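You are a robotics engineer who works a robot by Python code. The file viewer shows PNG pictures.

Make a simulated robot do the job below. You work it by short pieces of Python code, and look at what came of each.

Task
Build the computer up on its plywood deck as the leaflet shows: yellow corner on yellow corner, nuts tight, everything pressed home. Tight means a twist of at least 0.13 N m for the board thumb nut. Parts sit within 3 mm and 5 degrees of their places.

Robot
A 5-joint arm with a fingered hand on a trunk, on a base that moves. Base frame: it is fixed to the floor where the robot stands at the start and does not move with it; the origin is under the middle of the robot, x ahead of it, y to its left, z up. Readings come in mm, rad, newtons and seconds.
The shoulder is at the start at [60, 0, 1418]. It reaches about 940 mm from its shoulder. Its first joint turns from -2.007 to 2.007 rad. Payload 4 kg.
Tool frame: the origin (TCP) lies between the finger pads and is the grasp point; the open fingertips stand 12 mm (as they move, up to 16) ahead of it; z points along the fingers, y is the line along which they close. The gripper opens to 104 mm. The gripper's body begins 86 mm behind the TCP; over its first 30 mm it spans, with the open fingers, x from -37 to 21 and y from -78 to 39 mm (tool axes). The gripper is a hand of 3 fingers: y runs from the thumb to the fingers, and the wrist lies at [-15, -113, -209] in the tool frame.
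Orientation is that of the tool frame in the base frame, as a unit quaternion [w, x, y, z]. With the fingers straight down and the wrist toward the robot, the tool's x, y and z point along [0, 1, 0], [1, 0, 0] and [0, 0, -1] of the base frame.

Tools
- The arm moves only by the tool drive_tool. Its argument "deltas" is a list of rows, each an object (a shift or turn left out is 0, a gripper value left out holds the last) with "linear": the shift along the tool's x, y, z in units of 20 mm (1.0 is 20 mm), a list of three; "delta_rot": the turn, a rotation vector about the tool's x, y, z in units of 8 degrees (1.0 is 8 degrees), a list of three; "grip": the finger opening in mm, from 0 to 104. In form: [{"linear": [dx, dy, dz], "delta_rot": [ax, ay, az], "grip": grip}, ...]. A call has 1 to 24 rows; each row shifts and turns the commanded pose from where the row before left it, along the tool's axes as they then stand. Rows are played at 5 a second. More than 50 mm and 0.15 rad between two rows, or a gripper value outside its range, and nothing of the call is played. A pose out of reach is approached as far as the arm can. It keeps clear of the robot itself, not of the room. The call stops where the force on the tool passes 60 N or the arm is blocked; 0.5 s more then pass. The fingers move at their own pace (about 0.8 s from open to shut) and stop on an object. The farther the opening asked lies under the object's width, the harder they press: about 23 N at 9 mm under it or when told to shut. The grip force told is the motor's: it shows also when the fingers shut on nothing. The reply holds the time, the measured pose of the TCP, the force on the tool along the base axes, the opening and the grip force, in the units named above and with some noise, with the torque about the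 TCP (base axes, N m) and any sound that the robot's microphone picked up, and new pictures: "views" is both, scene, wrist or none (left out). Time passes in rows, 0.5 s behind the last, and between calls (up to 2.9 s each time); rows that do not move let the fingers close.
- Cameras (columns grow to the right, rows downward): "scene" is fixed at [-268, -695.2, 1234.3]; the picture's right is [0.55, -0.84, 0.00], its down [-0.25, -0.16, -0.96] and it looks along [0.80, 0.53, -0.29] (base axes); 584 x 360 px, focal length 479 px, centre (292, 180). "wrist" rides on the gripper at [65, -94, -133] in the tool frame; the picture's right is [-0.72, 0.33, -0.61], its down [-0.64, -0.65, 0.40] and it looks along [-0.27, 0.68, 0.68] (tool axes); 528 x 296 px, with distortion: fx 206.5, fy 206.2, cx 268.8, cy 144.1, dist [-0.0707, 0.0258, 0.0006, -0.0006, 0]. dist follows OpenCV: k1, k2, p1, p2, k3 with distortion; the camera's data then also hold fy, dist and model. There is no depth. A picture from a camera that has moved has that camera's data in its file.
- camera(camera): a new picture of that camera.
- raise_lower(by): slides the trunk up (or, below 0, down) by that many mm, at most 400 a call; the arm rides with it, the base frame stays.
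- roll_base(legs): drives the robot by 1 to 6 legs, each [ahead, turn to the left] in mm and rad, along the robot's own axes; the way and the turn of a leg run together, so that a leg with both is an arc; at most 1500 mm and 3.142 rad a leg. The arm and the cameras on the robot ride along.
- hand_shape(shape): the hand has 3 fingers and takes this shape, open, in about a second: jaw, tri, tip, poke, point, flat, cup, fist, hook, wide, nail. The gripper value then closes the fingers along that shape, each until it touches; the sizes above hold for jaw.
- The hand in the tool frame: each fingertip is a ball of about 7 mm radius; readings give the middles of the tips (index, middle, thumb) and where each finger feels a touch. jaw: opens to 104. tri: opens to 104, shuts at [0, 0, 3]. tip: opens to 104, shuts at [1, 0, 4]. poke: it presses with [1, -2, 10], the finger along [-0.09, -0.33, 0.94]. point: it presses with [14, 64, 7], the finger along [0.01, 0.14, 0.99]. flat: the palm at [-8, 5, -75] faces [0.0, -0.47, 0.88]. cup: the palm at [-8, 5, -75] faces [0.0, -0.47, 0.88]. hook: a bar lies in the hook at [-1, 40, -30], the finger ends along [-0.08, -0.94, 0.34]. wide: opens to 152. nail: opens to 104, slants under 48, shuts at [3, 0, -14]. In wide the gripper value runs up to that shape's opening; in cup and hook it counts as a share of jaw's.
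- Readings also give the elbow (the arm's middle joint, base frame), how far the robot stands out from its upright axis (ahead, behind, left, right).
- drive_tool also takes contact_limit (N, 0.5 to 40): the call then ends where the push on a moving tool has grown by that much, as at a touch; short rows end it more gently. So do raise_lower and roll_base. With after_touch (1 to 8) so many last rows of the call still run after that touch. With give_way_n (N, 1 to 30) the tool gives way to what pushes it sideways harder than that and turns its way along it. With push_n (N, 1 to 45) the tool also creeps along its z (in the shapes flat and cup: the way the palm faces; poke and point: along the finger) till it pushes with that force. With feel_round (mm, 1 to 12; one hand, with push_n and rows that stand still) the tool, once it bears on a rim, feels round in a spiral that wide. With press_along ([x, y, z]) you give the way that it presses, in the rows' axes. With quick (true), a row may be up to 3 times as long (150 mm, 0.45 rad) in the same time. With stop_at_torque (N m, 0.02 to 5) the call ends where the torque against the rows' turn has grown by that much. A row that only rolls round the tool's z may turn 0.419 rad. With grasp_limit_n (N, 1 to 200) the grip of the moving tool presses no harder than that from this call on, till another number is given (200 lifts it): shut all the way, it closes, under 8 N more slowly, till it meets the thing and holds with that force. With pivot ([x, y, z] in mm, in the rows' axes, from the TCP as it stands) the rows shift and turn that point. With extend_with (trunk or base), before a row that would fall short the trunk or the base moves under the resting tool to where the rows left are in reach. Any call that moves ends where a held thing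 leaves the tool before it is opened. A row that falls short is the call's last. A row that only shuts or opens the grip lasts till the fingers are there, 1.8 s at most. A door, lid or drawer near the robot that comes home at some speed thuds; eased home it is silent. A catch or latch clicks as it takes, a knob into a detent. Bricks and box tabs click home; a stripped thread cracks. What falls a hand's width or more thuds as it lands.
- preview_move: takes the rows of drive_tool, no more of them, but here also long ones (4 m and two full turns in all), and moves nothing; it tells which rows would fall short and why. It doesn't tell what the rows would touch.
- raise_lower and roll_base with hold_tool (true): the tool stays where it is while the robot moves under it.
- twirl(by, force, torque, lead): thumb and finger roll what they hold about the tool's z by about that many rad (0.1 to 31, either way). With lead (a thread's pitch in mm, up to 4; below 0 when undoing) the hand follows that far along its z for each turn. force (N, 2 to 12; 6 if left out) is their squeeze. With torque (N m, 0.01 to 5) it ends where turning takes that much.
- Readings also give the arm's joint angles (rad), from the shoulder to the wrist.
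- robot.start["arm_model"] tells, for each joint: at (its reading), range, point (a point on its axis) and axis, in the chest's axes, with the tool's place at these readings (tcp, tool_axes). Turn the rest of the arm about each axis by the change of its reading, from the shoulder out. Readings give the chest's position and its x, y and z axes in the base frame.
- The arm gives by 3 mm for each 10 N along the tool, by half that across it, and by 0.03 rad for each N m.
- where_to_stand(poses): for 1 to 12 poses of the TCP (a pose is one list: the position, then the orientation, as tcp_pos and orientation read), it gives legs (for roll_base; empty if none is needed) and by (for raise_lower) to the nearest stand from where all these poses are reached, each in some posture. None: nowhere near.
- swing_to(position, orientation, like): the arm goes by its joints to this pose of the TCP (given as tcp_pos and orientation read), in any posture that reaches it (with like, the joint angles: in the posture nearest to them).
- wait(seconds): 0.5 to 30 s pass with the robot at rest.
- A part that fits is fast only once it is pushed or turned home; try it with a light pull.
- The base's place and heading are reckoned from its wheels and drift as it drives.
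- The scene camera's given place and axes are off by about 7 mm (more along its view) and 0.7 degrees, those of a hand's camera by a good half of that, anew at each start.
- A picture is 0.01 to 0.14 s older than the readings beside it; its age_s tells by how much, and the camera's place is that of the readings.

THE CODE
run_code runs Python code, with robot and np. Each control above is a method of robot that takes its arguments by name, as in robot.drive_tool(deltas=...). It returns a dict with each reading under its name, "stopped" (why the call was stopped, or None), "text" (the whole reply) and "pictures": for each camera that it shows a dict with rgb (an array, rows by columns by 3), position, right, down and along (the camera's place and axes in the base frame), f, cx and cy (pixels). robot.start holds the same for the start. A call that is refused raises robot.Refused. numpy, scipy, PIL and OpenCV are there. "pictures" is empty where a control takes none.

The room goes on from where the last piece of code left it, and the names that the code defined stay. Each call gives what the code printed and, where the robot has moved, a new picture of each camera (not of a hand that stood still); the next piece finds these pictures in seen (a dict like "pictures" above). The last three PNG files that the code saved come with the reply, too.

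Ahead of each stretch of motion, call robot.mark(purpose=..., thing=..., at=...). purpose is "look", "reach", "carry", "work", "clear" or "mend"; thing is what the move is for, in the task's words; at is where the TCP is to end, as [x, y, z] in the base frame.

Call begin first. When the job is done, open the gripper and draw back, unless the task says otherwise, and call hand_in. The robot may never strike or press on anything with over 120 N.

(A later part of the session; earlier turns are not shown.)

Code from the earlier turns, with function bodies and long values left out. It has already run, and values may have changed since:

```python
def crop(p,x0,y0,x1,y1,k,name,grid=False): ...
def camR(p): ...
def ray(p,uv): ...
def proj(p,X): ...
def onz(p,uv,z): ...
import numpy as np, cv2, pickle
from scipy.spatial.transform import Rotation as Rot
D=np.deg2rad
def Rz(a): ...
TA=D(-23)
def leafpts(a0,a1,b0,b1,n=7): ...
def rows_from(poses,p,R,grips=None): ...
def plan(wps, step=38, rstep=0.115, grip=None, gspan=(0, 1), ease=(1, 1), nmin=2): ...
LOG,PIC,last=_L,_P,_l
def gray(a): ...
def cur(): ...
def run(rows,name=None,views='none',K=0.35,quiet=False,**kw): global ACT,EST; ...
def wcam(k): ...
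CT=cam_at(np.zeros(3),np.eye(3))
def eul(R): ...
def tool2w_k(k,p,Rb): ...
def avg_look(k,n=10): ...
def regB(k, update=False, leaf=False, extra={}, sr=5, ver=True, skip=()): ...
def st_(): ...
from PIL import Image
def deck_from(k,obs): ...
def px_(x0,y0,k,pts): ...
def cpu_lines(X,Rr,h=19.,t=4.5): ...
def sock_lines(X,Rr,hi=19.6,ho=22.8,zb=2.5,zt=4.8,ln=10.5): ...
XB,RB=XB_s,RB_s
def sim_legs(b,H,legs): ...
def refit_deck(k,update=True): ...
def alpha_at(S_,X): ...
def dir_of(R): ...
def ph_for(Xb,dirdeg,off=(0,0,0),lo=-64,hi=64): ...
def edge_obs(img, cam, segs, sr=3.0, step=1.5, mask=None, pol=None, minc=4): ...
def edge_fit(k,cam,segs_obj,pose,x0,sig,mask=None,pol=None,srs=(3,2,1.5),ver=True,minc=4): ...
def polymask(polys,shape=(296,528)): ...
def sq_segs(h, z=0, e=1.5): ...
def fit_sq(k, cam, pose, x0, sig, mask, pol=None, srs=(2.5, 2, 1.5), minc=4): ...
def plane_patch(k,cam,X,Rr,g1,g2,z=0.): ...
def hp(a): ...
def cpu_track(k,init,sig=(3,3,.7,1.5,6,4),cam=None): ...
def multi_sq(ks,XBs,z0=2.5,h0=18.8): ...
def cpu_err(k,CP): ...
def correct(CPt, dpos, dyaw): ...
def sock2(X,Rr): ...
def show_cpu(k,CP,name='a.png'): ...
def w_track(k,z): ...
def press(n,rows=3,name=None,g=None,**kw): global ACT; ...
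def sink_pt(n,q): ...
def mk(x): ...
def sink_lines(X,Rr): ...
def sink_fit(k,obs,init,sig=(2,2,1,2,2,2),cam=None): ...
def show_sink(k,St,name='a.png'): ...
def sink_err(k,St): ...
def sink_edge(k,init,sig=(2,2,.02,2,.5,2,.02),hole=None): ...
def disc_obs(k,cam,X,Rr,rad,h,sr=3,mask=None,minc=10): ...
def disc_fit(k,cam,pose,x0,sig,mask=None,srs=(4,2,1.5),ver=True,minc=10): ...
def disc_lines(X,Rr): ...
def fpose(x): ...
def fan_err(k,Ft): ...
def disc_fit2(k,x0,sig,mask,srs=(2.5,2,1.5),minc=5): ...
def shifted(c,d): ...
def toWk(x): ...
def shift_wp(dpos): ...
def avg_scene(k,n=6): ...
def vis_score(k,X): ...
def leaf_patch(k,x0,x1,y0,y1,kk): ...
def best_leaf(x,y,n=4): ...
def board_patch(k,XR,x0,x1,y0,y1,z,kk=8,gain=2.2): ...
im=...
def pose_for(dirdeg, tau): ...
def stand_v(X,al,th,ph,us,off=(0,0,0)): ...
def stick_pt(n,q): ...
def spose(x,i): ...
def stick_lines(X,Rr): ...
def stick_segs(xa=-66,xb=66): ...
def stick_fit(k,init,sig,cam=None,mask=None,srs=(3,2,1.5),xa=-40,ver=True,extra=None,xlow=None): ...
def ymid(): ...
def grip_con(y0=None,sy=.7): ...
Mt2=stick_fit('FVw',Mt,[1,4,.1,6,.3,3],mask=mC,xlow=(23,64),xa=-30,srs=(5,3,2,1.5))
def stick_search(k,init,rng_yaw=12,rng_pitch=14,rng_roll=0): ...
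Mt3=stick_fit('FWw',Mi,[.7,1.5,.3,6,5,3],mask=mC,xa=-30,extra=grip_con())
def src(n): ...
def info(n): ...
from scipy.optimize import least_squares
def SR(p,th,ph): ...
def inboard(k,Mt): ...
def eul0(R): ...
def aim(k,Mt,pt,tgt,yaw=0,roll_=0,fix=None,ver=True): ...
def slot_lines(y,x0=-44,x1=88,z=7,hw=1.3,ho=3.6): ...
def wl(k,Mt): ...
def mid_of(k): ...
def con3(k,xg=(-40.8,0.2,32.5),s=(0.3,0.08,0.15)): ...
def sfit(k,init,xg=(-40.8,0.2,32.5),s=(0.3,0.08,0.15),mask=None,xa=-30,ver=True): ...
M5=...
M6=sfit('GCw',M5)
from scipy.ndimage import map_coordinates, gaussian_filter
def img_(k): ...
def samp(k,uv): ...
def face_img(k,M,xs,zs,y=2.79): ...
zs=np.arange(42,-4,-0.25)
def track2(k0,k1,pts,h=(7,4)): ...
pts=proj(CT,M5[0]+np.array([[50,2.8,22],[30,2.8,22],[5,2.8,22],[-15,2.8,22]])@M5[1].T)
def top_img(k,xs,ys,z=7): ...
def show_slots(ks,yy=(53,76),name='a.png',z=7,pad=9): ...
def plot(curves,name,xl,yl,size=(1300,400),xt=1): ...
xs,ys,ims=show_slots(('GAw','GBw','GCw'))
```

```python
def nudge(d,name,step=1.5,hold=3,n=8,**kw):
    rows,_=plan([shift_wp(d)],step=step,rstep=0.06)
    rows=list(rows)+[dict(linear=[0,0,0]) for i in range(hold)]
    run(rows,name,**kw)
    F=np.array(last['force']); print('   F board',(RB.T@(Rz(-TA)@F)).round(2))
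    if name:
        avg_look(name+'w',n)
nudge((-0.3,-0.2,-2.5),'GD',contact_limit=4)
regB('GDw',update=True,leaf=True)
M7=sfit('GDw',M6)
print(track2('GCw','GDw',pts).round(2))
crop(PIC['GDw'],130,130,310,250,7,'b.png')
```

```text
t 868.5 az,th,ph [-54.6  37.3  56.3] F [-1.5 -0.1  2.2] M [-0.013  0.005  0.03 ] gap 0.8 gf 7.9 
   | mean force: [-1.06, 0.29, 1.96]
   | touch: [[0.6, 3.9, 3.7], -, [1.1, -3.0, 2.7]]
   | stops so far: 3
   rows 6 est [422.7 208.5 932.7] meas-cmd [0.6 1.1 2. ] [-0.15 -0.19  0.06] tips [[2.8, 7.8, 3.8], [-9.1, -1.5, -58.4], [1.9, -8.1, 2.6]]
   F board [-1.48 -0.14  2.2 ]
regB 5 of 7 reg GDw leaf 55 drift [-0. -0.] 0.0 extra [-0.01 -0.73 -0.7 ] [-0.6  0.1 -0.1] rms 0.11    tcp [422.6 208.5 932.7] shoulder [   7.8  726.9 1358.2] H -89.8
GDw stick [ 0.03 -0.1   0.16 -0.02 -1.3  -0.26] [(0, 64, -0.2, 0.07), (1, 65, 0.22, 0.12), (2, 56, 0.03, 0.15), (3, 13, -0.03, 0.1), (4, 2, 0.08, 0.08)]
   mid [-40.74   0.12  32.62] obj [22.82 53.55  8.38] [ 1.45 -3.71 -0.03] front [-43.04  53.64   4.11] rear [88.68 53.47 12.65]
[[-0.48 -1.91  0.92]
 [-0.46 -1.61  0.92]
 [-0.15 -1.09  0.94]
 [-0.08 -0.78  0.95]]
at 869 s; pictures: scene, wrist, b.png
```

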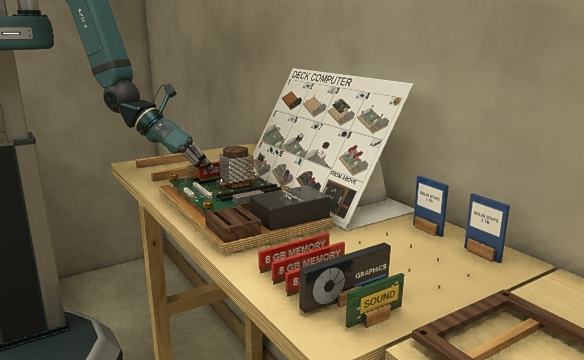

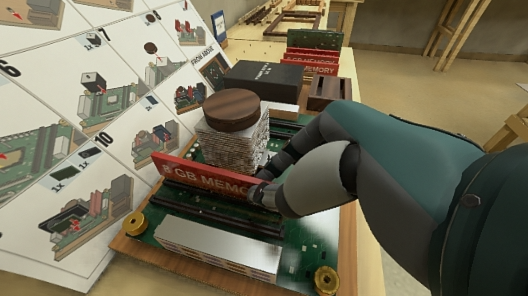

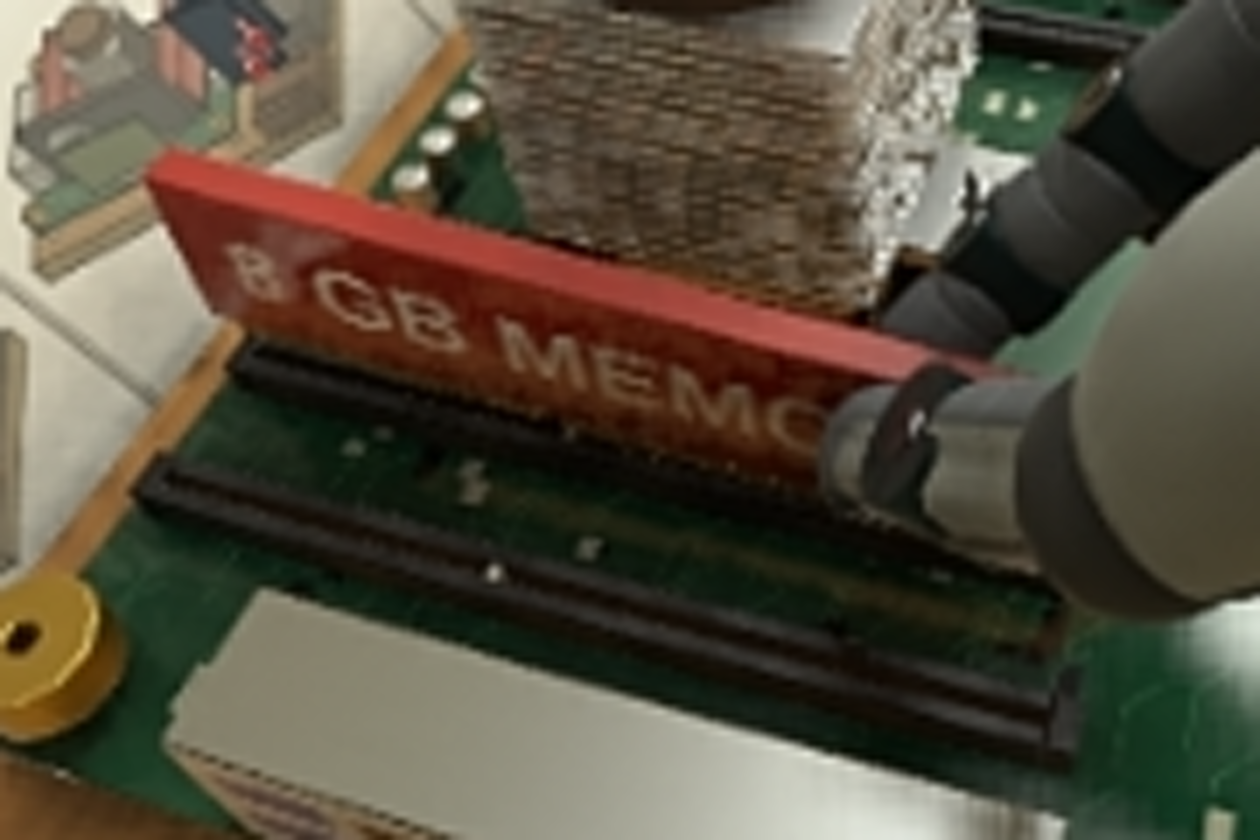

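```python
zs=np.arange(-14,46,0.125)
outs=[]
for x0,x1 in ((-18,5),(18,45)):
    cs=[]
    for k,M in (('GAw',sfit('GAw',M5,ver=False)),('GBw',M5),('GCw',M6),('GDw',M7)):
        I=face_img(k,M,np.arange(x0,x1,0.25),zs,y=0.8)
        cs.append((zs,np.mean(I[...,0],axis=1)))
        cs.append((zs,np.mean(I[...,1],axis=1)))
    outs.append(plot([cs[0],cs[2],cs[4],cs[6]],None,(-14,46),(0,230),size=(1400,300),xt=2))
    outs.append(plot([cs[1],cs[3],cs[5],cs[7]],None,(-14,46),(0,130),size=(1400,300),xt=2))
Image.fromarray(np.vstack(outs)).save('a.png')
c=M7[1].T@(CT['position']-M7[0]); print('cam in stick',c, 'slope',(c[2]/c[1]))
xs,ys,ims=show_slots(('GBw','GCw','GDw'),name='b.png')
```

```text
cam in stick [-68.177 100.938 181.246] slope 1.7956241642301884
at 869 s; pictures: a.png, b.png
```

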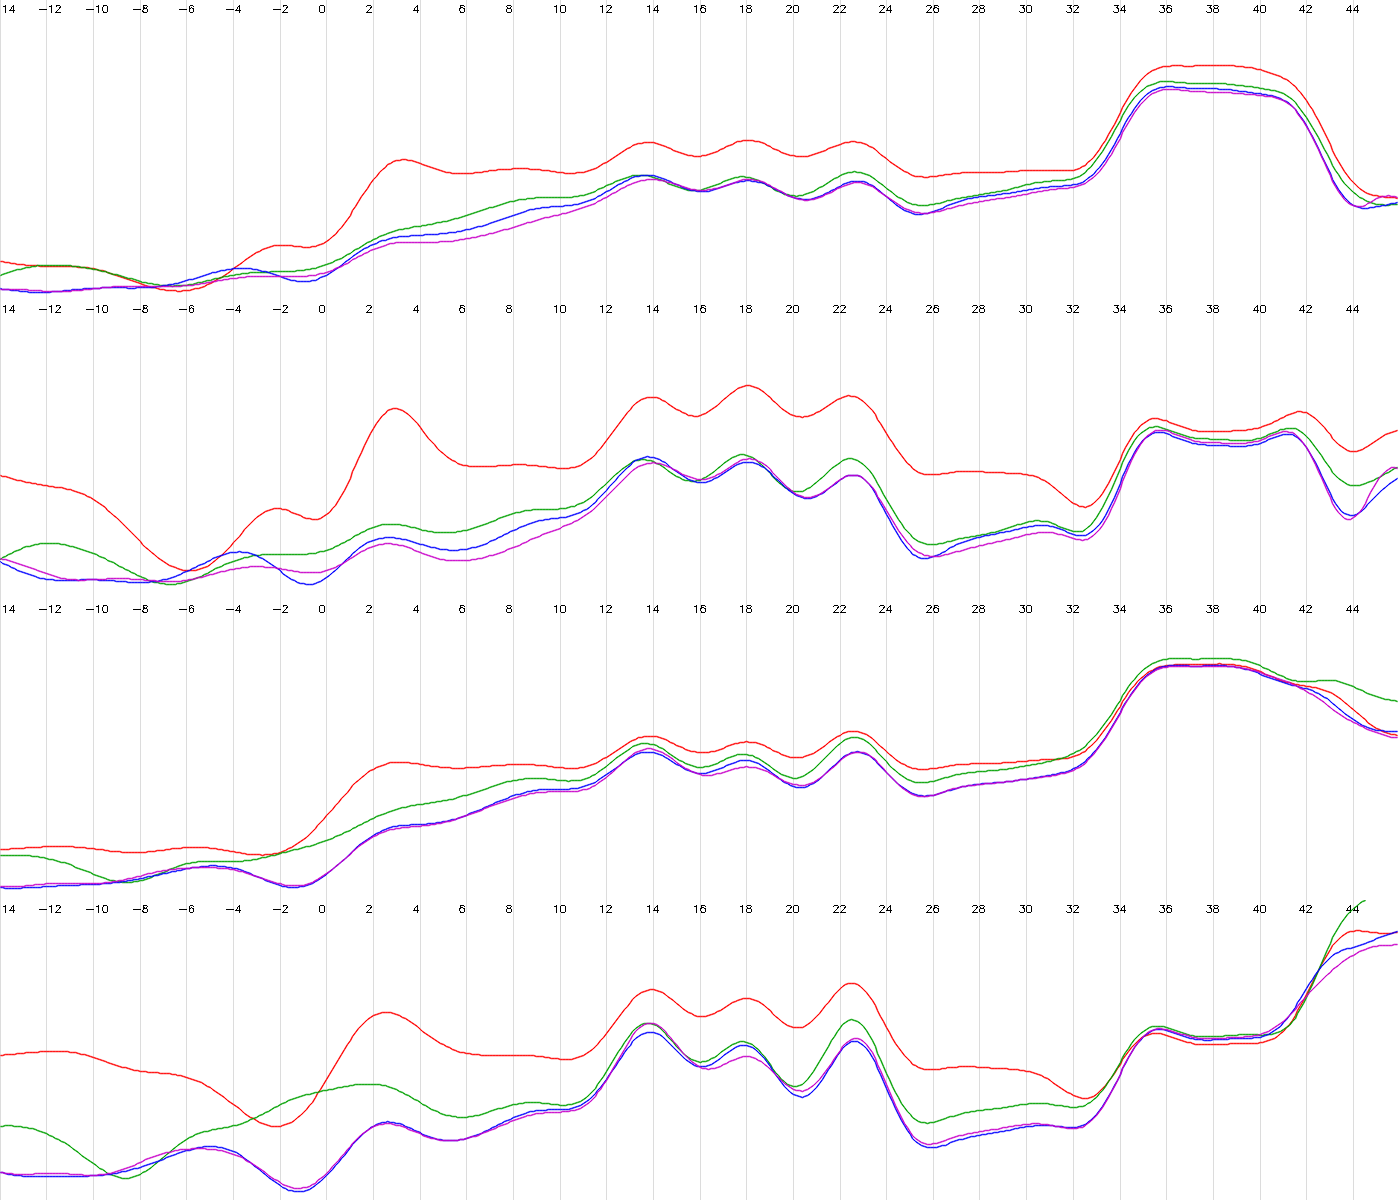

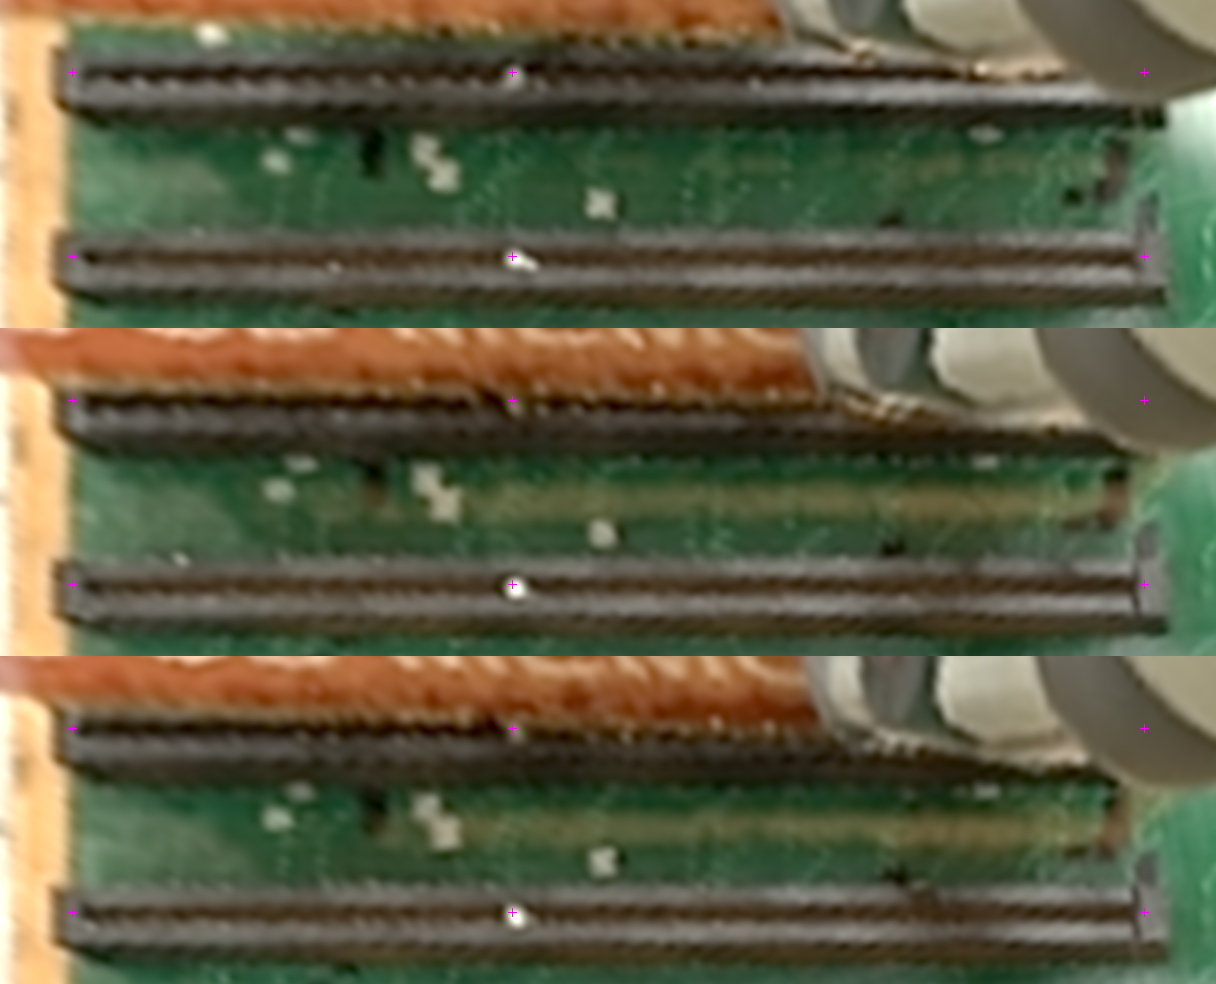

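```python
def path(ds,name,step=1.5,hold=3,n=8,**kw):
    p,R,an=cur(); poses=[]
    Q=Rz(TA)@RB
    rows=[]; acc=np.zeros(3)
    wps=[shift_wp(tuple(np.sum(ds[:i+1],axis=0))) for i in range(len(ds))]
    ps=[p]
    for w in wps:
        m=max(1,int(np.ceil(np.linalg.norm(w[0]-ps[-1])/step))); a=ps[-1]
        ps+= [a+(w[0]-a)*(j+1)/m for j in range(m)]
    poses=[(q,SR(q,w[1],w[2])) for q in ps[1:]]
    rows=list(rows_from(poses,p,R))+[dict(linear=[0,0,0]) for i in range(hold)]
    run(rows,name,**kw)
    for l in last['text'].split('\n'):
        if l.startswith('mean force'): print('   mean F board',(RB.T@(Rz(-TA)@np.array(eval(l.split(':')[1])))).round(2))
    if name: avg_look(name+'w',n)
_r,_p=plan([shift_wp((0,0,1))]); print(type(_p[0]),len(_p[0]))
path([(-0.4,0,1.0),(-1.6,0,0),(0,0,-2.0)],'GE',step=1.0,contact_limit=4)
regB('GEw',update=True,leaf=True)
M8=sfit('GEw',M7)
crop(PIC['GEw'],130,130,310,250,7,'b.png')
```

```text
<class 'tuple'> 2
t 870.5 az,th,ph [-54.7  37.4  56.1] F [-0.8 -0.6  1.6] M [0.009 0.004 0.03 ] gap 0.8 gf 8.1 
   | mean force: [-0.45, 0.03, 1.21]
   | touch: [[1.4, 4.8, 3.9], -, [1.1, -3.2, 3.8]]
   | stops so far: 3
   rows 9 est [420.4 208.7 931.8] meas-cmd [-0.4  0.4  0.5] [-0.18  0.03  0.1 ] tips [[2.8, 7.8, 3.8], [-9.1, -1.5, -58.4], [1.9, -8.1, 2.6]]
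   mean F board [-0.42 -0.16  1.21]
regB 6 of 8 reg GEw leaf 55 drift [-0.2 -0.1] 0.01 extra [-0.01 -0.18 -0.18] [-0.7 -1.5  1.6] rms 0.11    tcp [420.5 208.6 931.8] shoulder [   7.8  726.6 1358.2] H -89.78
GEw stick [ 0.08 -0.01 -0.07  0.19 -4.26  0.31] [(0, 66, -0.2, 0.08), (1, 68, 0.21, 0.09), (2, 57, 0.05, 0.13), (3, 12, -0.06, 0.11), (4, 2, 0.12, 0.01)]
   mid [-40.73   0.13  32.59] obj [22.48 53.6  10.02] [ 1.57 -7.89  0.12] front [-42.89  53.59   0.96] rear [87.86 53.62 19.07]
at 871 s; pictures: scene, wrist, b.png
```

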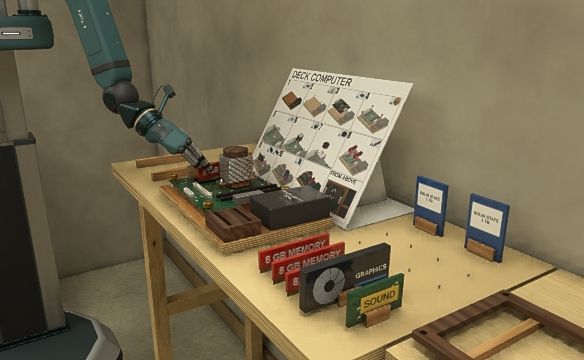

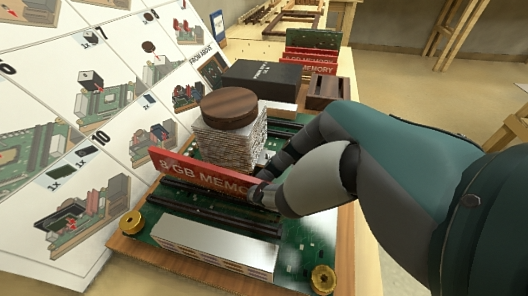

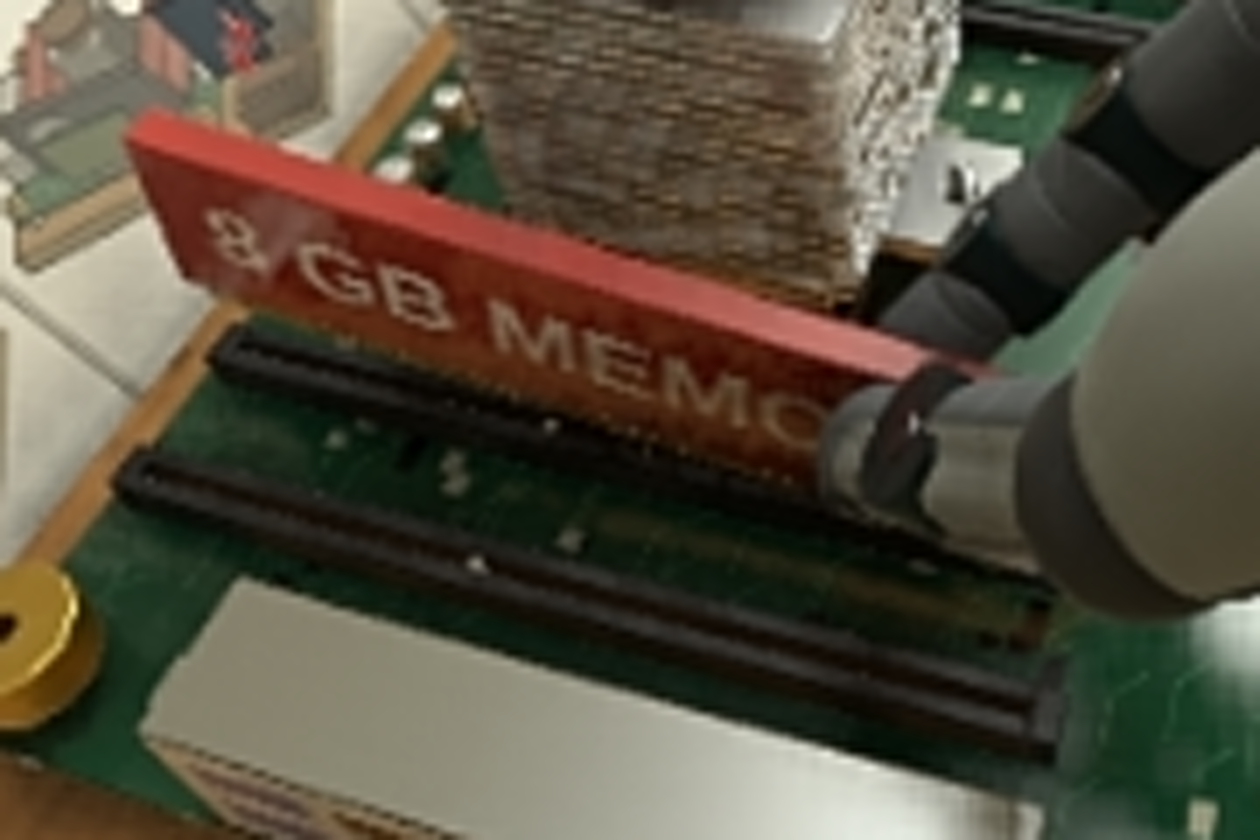

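```python
def cam_move(c,x):
    Rr=Rot.from_rotvec(x[3:]).as_matrix(); d=dict(c)
    d['position']=c['position']+x[:3]
    for a in ('right','down','along'): d[a]=Rr@c[a]
    return d
LP=np.array(leafpts(0.1,0.9,0.1,0.9,2)) if False else None
def scene_pts(k,excl):
    """corner features with rough 3-D places: board plane / leaflet plane / table"""
    g=gray(PIC[k]['rgb']) if False else img_(k).mean(-1).astype(np.float32)
    m=(~excl).astype(np.uint8)*255; m[:8]=0; m[-8:]=0; m[:,:8]=0; m[:,-8:]=0
    uv=cv2.goodFeaturesToTrack(g,400,0.01,5,mask=m)[:,0].astype(float)
    c=wcam(k); out=[]
    nL=np.array([-np.sin(D(60)),0,np.cos(D(60))]); P0=np.array([572,100,859.3])
    for q in uv:
        d=ray(c,q); d=d[1] if isinstance(d,tuple) else d
        if d[2]>-0.05: continue
        Pb=onz(c,q,XB[2]); b=RB.T@(Pb-XB)
        if -95<b[0]<95 and 50<b[1]<90: out.append((q,Pb)); continue
        t=((P0-c['position'])@nL)/(d@nL); Pl=c['position']+t*d
        if t>0 and Pl[2]>875 and Pl[0]>585 and 150<Pl[1]<305 and Pl[2]<1120: out.append((q,Pl)); continue
        for zz,(x0,x1,y0,y1) in ((14.4,(-96,-74,93,115)),(14.4,(74,96,93,115)),(27.5,(-52,52,91,115)),(82.5,(-6,50,-28,28))):
            Pb=onz(c,q,XB[2]+zz); b=RB.T@(Pb-XB)
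            if x0<b[0]<x1 and y0<b[1]<y1: out.append((q,Pb)); break
    return out
def rel_cam(k0,k1,excl,c0=None):
    S=scene_pts(k0,excl); uv0=np.array([s[0] for s in S]); P=np.array([s[1] for s in S])
    c0=wcam(k0) if c0 is None else c0
    g=proj(wcam(k1),P)-proj(wcam(k0),P)+uv0
    a=np.clip(img_(k0).mean(-1),0,255).astype(np.uint8); b=np.clip(img_(k1).mean(-1)*img_(k0).mean()/img_(k1).mean(),0,255).astype(np.uint8)
    uv1,st,er=cv2.calcOpticalFlowPyrLK(a,b,uv0.astype(np.float32),g.astype(np.float32),winSize=(9,9),maxLevel=0,flags=cv2.OPTFLOW_USE_INITIAL_FLOW,criteria=(3,50,0.001))
    ok=(st[:,0]==1)&(np.linalg.norm(uv1-g,axis=1)<3)
    off=uv0-proj(c0,P)
    f=lambda x:(proj(cam_move(c0,x),P[ok])+off[ok]-uv1[ok]).ravel()
    s=least_squares(f,np.zeros(6),loss='soft_l1',f_scale=0.1,x_scale=[1,1,1,.004,.004,.004])
    print(k0,k1,ok.sum(),'mad',np.median(np.abs(s.fun)).round(3))
    return cam_move(c0,s.x)
def tool_from_cam(c):
    R=camR(c)@camR(CT).T if np.allclose(tool2w_k('GDw',np.zeros(3),np.eye(3))[1],camR(wcam('GDw'))@camR(CT).T) else camR(c).T@camR(CT)
    return c['position']-R@CT['position'],R
ex=polymask([[(140,140),(270,165),(280,90),(340,90),(528,130),(528,296),(420,296),(350,215),(290,228),(245,210),(155,182)]]).astype(bool)
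print(ex.mean())
for k,M in (('GBw',M5),('GCw',M6),('GDw',M7),('GEw',M8)):
    c=wcam('GDw') if k=='GDw' else rel_cam('GDw',k,ex)
    P,R=tool_from_cam(c); X=RB.T@(P+R@M[0]-XB); Rs=RB.T@R@M[1]
    print(k,'mid',(RB.T@(P+R@mid_of(k)-XB)).round(2),eul(Rs),'front',(X+Rs@[-66,0,0]).round(2),'x0',(X+Rs@[-22,0,0]).round(2),'notch',(X+Rs@[12,0,0]).round(2))
```

```text
0.2948147010647011
GDw GBw 129 mad 0.075
GBw mid [-17.66  52.8   46.7 ] [ 0.2  -2.56  0.03] front [-41.44  52.92  12.86] x0 [ 2.51 52.95 14.83] notch [36.48 52.96 16.35]
GDw GCw 134 mad 0.051
GCw mid [-19.72  52.66  40.36] [ 1.47 -2.39  0.25] front [-43.59  53.4    6.54] x0 [ 0.37 53.57  8.37] notch [34.34 53.7   9.79]
GDw mid [-19.95  52.9   38.28] [ 1.45 -3.71 -0.03] front [-43.04  53.64   4.11] x0 [ 0.86 53.58  6.96] notch [34.79 53.54  9.16]
GDw GEw 134 mad 0.061
GEw mid [-22.27  52.88  36.93] [ 1.57 -7.78  0.1 ] front [-42.89  53.65   1.22] x0 [ 0.71 53.64  7.18] notch [34.39 53.63 11.78]
at 871 s; pictures: none, as the robot has not moved
```

```python
path([(2.4,0,-2.6)],'GF',step=1.0,contact_limit=6)
def rep(k0,k,M,c0=None):
    c=rel_cam(k0,k,ex,c0); P,R=tool_from_cam(c); X=RB.T@(P+R@M[0]-XB); Rs=RB.T@R@M[1]
    print(k,'mid',(RB.T@(P+R@mid_of(k)-XB)).round(2),eul(Rs),'front',(X+Rs@[-66,0,0]).round(2),'x0',(X+Rs@[-22,0,0]).round(2),'notch',(X+Rs@[12,0,0]).round(2),'rear',(X+Rs@[66,0,0]).round(2))
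M9=sfit('GFw',stick_search('GFw',M8))
rep('GDw','GFw',M9)
crop(PIC['GFw'],130,130,310,250,7,'b.png')
```

```text
t 872.1 az,th,ph [-54.5  37.2  56.3] F [-0.4 -0.3  3. ] M [-0.001 -0.022  0.01 ] gap 0.8 gf 8.0 
   | mean force: [-0.72, 0.4, 2.59]
   | touch: [[1.4, 3.9, 3.6], -, [1.3, -3.6, 3.9]]
   | stops so far: 3
   rows 7 est [422.8 208.7 929.6] meas-cmd [-0.2  0.6  1.2] [-0.16 -0.08  0.06] tips [[2.8, 7.8, 3.8], [-9.1, -1.5, -58.4], [1.9, -8.1, 2.6]]
   mean F board [-0.82  0.06  2.59]
search [87.4 -1.   4. ]
GFw stick [-0.11 -0.06  0.13 -0.57 -0.63  1.01] [(0, 65, -0.23, 0.07), (1, 66, 0.19, 0.12), (2, 57, 0.03, 0.08), (3, 12, -0.05, 0.06), (4, 2, 0.09, 0.06)]
   mid [-40.69   0.17  32.53] obj [23.47 53.88  5.09] [ 1.13 -4.66  0.3 ] front [-42.31  53.58  -0.28] rear [89.25 54.17 10.46]
GDw GFw 134 mad 0.055
GFw mid [-19.66  52.75  35.01] [ 1.09 -4.48  0.26] front [-42.34  53.11   0.6 ] x0 [ 1.52 53.28  4.05] notch [35.42 53.4   6.71] rear [89.25 53.6  10.93]
at 872 s; pictures: scene, wrist, b.png
```

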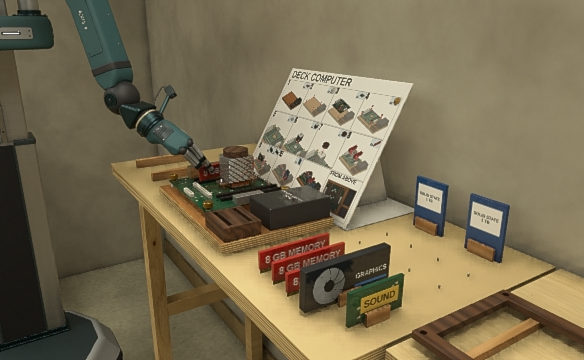

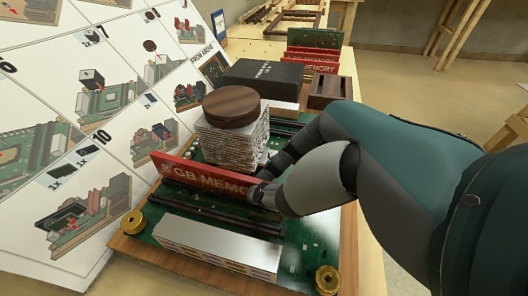

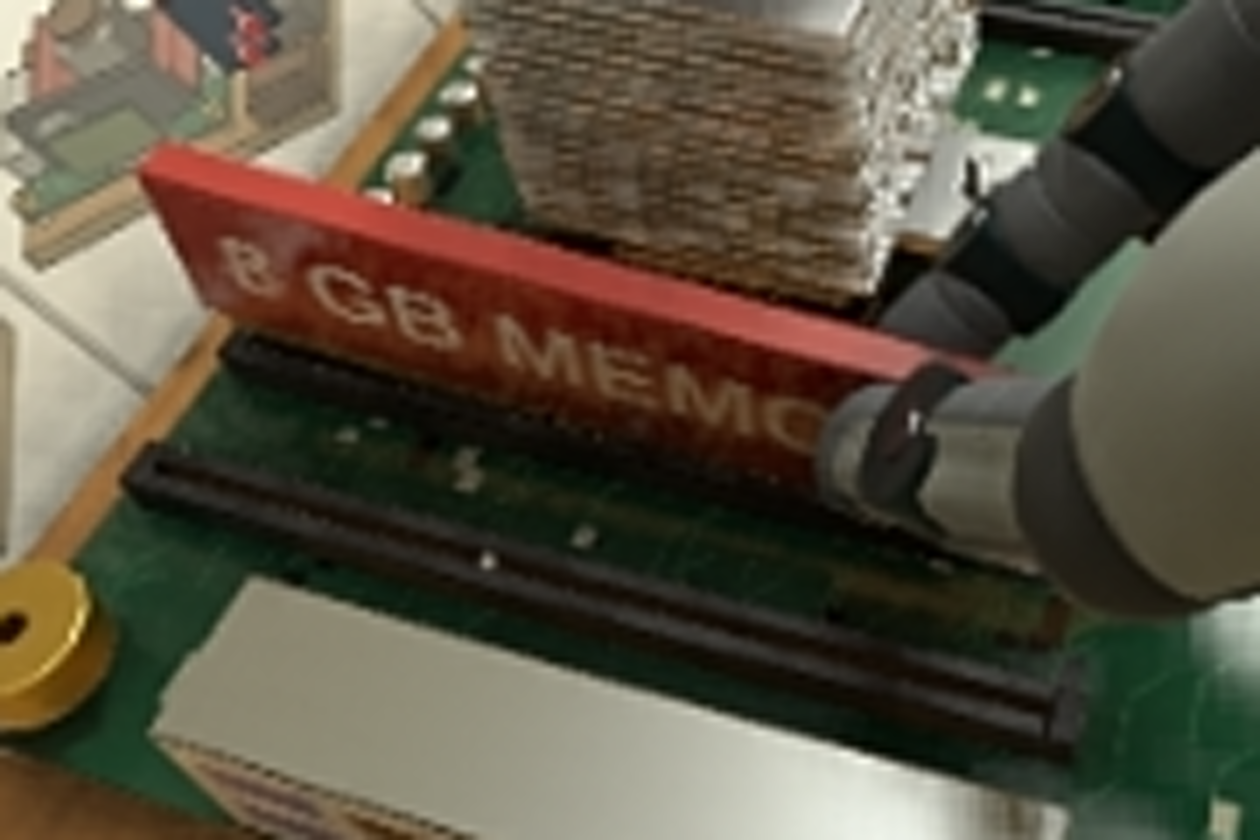

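```python
def zoom_top(ks,x0,x1,y0,y1,name,z=7,gain=90,res=0.05,marks=()):
    xs=np.arange(x1,x0,-res); ys=np.arange(y0,y1,res); out=[]
    for k in ks:
        I=np.clip(255*(np.clip(top_img(k,xs,ys,z),0,255)/gain)**0.7,0,255).astype(np.uint8).copy()
        for x,y in marks: cv2.drawMarker(I,(int((x1-x)/res),int((y-y0)/res)),(255,0,255),cv2.MARKER_CROSS,11,1)
        cv2.putText(I,k,(4,14),0,0.5,(255,255,0)); out.append(I)
    Image.fromarray(np.vstack(out)).save(name)
for k in ('GEw','GFw'): avg_look(k,16)
zoom_top(('GBw','GCw','GDw','GEw','GFw'),5,65,46,58,'a.png',marks=[(33.4,53.2)])
xs=np.arange(0,24,0.1)
cs=[]
for k,M in (('FWw',Mt3),('GAw',sfit('GAw',M5,ver=False)),('GBw',M5),('GCw',M6),('GDw',M7),('GEw',M8)):
    I=face_img(k,M,xs,np.arange(1.5,3.6,0.25),y=0.8); cs.append((xs,I[...,0].mean(0)))
plot(cs,'b.png',(0,24),(0,200))
```

```text
at 872 s; pictures: a.png, b.png
```

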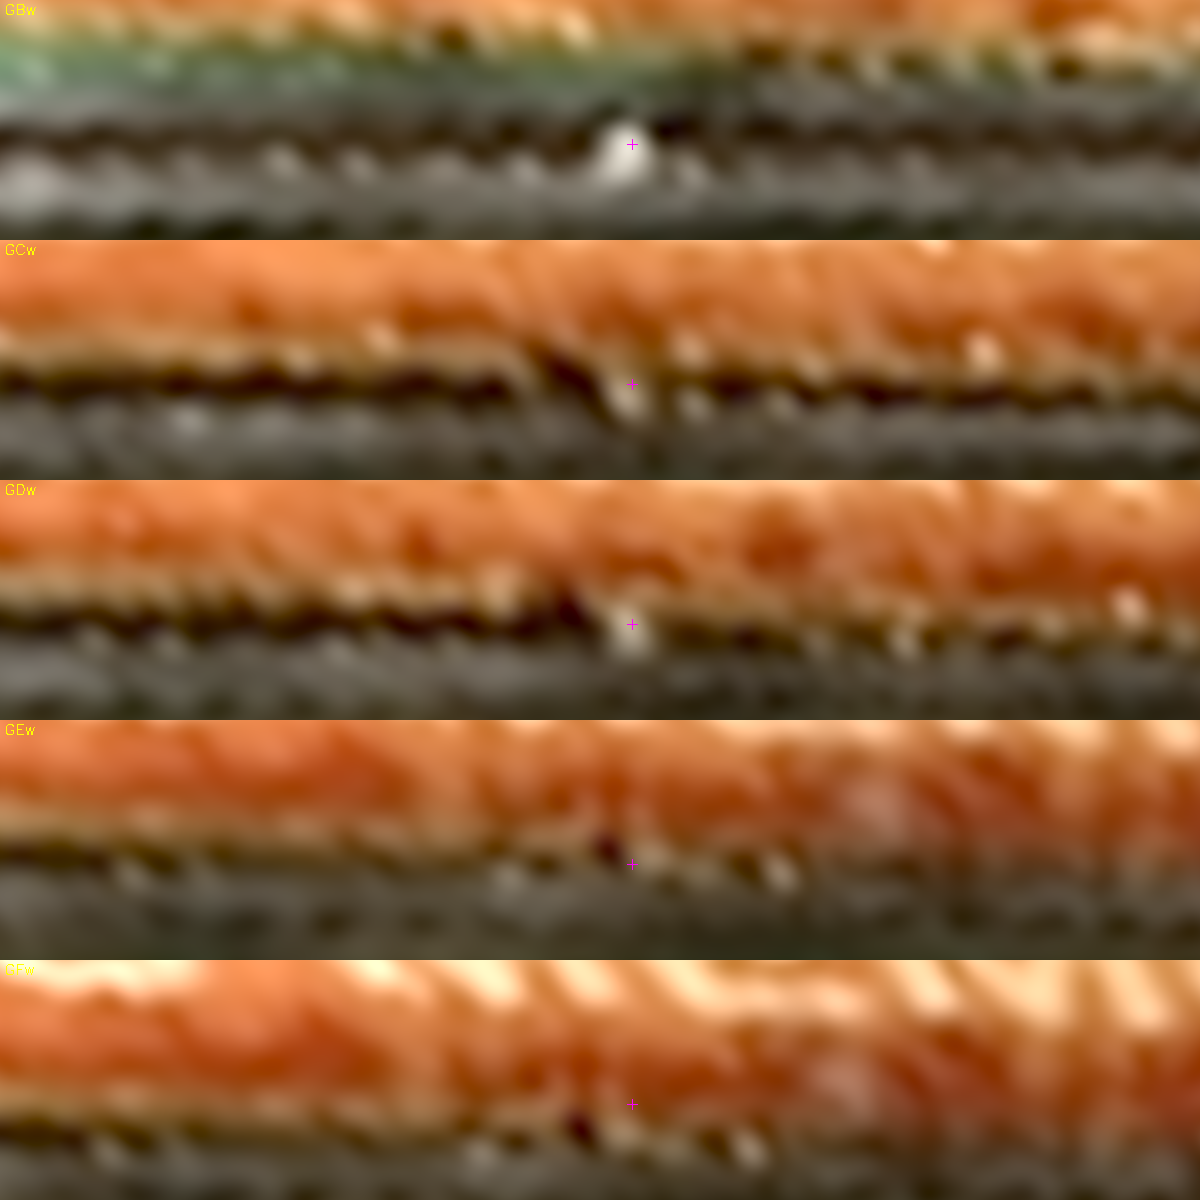

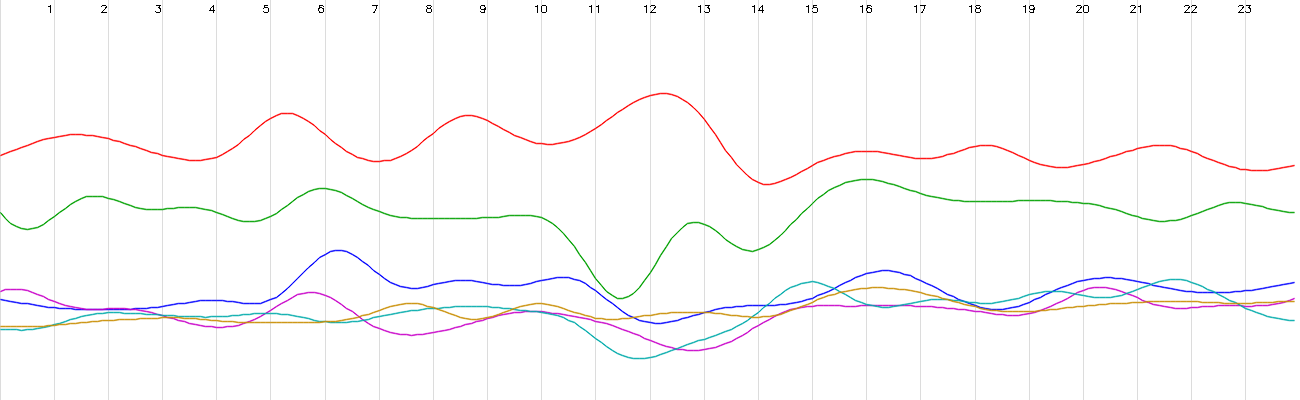

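```python
path([(-1.6,0,-0.6)],'GG',step=0.8,contact_limit=6)
M10=sfit('GGw',stick_search('GGw',M9))
rep('GDw','GGw',M10)
crop(PIC['GGw'],130,130,310,250,7,'b.png')
```

```text
t 873.5 az,th,ph [-54.6  37.2  56.3] F [0.3 1.2 3.5] M [-0.029 -0.034  0.02 ] gap 0.8 gf 8.2 
   | mean force: [0.55, -0.12, 3.45]
   | touch: [[1.6, 3.4, 3.7], -, [1.6, -3.1, 3.6]]
   | stops so far: 3
   rows 6 est [421.4 208.9 929.3] meas-cmd [0.4 0.2 0.8] [-0.15  0.03  0.09] tips [[2.8, 7.8, 3.8], [-9.1, -1.5, -58.4], [1.0, -9.1, 2.5]]
   mean F board [0.55 0.12 3.45]
search [87.5  0.   0. ]
GGw stick [-0.33  0.44  0.49  0.36 -0.27  0.07] [(0, 65, -0.22, 0.11), (1, 66, 0.15, 0.12), (2, 57, 0.02, 0.09), (3, 13, -0.04, 0.07), (4, 2, 0.08, 0.07)]
   mid [-40.71   0.26  31.8 ] obj [21.78 54.53  5.49] [ 1.47 -4.96  0.27] front [-43.97  54.29  -0.22] rear [87.54 54.76 11.2 ]
GDw GGw 133 mad 0.056
GGw mid [-20.8   53.01  34.53] [ 1.41 -4.73  0.3 ] front [-43.38  53.43   0.75] x0 [ 0.47 53.61  4.38] notch [34.36 53.75  7.19] rear [88.17 53.98 11.64]
at 874 s; pictures: scene, wrist, b.png
```

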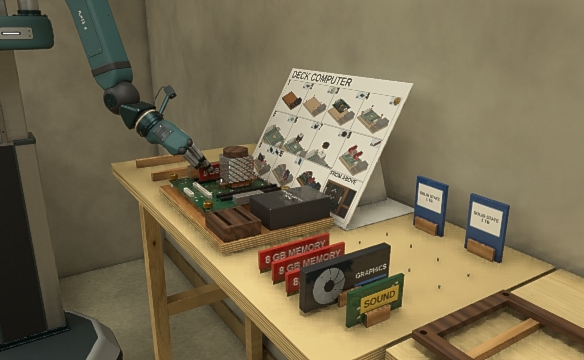

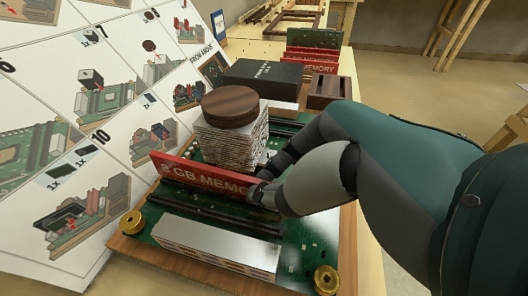

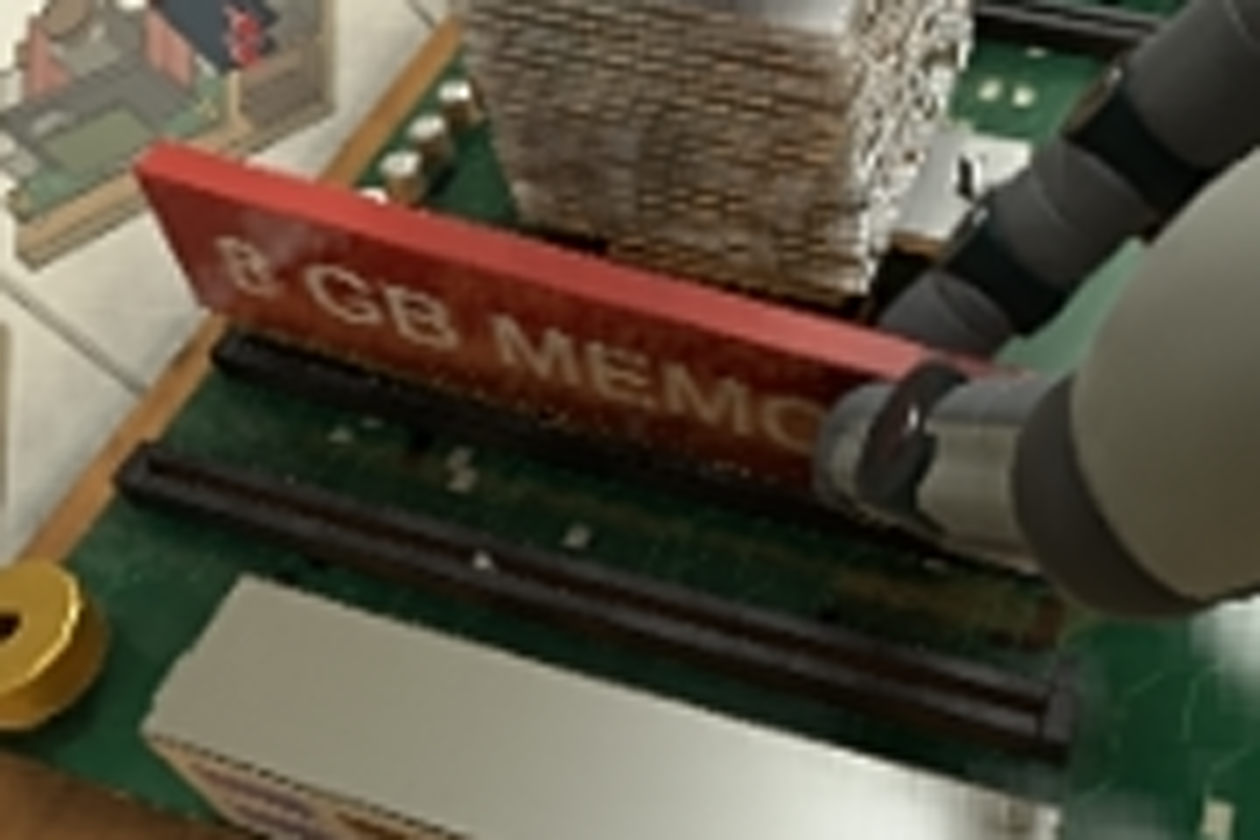

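```python
path([(2.0,0,-2.2)],'GH',step=1.0,contact_limit=6)
M11=sfit('GHw',stick_search('GHw',M10),xg=(-40.8,0.2,32.0))
rep('GDw','GHw',M11)
crop(PIC['GHw'],130,130,310,250,7,'b.png')
```

```text
t 875.0 az,th,ph [-54.6  37.   56.2] F [-1.3  1.   3. ] M [-0.028 -0.012 -0.01 ] gap 0.9 gf 7.6 STOP
   | mean force: [-1.99, 1.55, 8.49]
   | touch: [[2.5, 2.7, 3.8], -, [1.9, -2.3, 4.0]]
   | stops so far: 3
   | stopped in row 5: the force on the tool changed by as much as was asked; the commanded pose now lies on the row's line, as far along as the tool got
   rows 6 est [422.3 208.5 930.1] meas-cmd [-1.1 -0.3  3. ] [-0.24 -0.12 -0.05] tips [[2.8, 7.8, 3.8], [-9.1, -1.5, -58.4], [1.0, -9.1, 2.5]]
   mean F board [-2.46  0.57  8.49]
search [87.  0.  0.]
GHw stick [-0.    0.02  0.01  0.51  0.3  -0.14] [(0, 65, -0.2, 0.09), (1, 66, 0.16, 0.12), (2, 57, 0.03, 0.09), (3, 13, -0.01, 0.08), (4, 2, -0.0, 0.05)]
   mid [-40.71   0.24  31.8 ] obj [22.63 54.34  6.15] [ 1.77 -4.82  0.22] front [-43.13  54.17   0.61] rear [88.4  54.52 11.69]
GDw GHw 134 mad 0.059
GHw mid [-20.18  52.78  34.55] [ 1.8  -4.59  0.18] front [-42.85  53.49   0.84] x0 [ 1.01 53.58  4.36] notch [34.9  53.64  7.08] rear [88.73 53.75 11.4 ]
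at 875 s; pictures: scene, wrist, b.png
```

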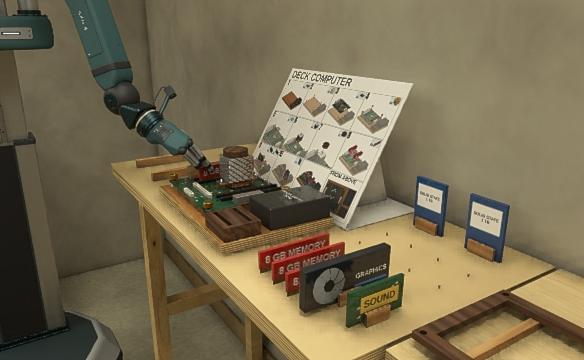

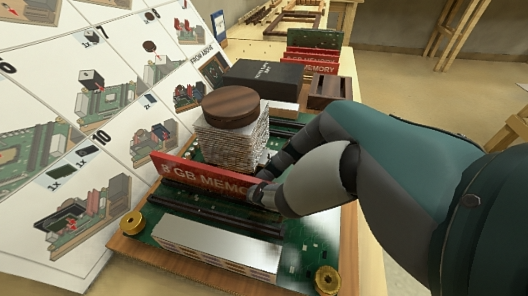

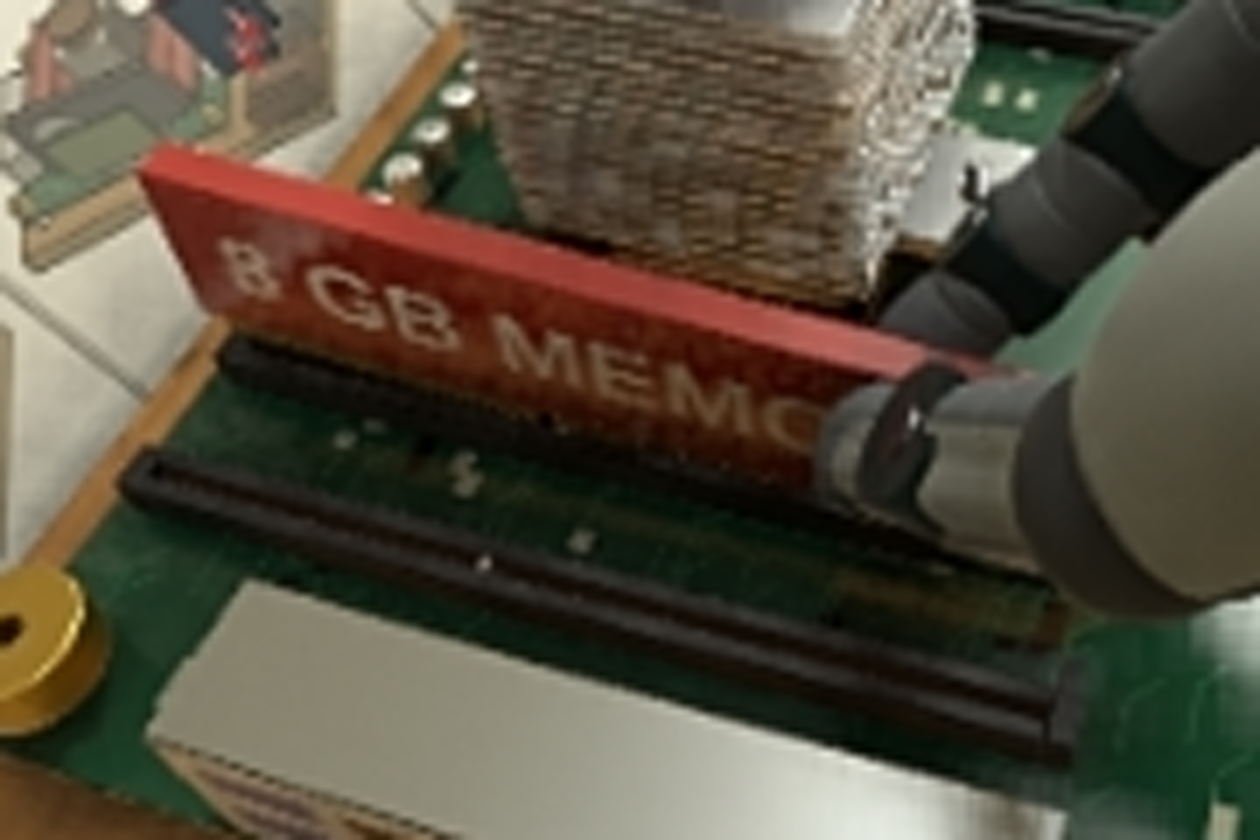

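```python
path([(-2.4,-0.4,-0.3)],'GI',step=0.8,contact_limit=5)
M12=sfit('GIw',stick_search('GIw',M11),xg=(-40.8,0.2,31.8))
rep('GDw','GIw',M12)
crop(PIC['GIw'],130,130,310,250,7,'b.png')
```

```text
t 876.5 az,th,ph [-54.6  37.   56.3] F [ 0.7 -0.8  2.4] M [ 0.013 -0.005  0.03 ] gap 0.9 gf 7.3 
   | mean force: [1.31, -0.14, 2.88]
   | touch: [[1.8, 2.9, 3.6], -, [1.5, -2.7, 4.1]]
   | stops so far: 3
   rows 7 est [420.6 208.2 929.8] meas-cmd [ 2.   0.1 -0.1] [-0.07  0.01  0.17] tips [[2.8, 7.8, 3.8], [-9.1, -1.5, -58.4], [2.0, -9.0, 3.5]]
   mean F board [1.25 0.42 2.88]
search [87.5  0.   0. ]
GIw stick [ 0.68 -0.09  0.01  0.93  0.15 -0.04] [(0, 65, -0.21, 0.07), (1, 66, 0.15, 0.12), (2, 58, 0.04, 0.08), (3, 13, -0.06, 0.09), (4, 2, 0.07, 0.07)]
   mid [-40.7    0.22  31.69] obj [21.54 54.3   5.78] [ 2.68 -4.67  0.09] front [-44.24  54.32   0.4 ] rear [87.32 54.28 11.15]
GDw GIw 132 mad 0.051
GIw mid [-20.1   52.18  34.36] [ 2.66 -4.4   0.14] front [-42.9   53.41   0.85] x0 [ 0.97 53.44  4.22] notch [34.87 53.46  6.83] rear [88.71 53.5  10.98]
at 877 s; pictures: scene, wrist, b.png
```

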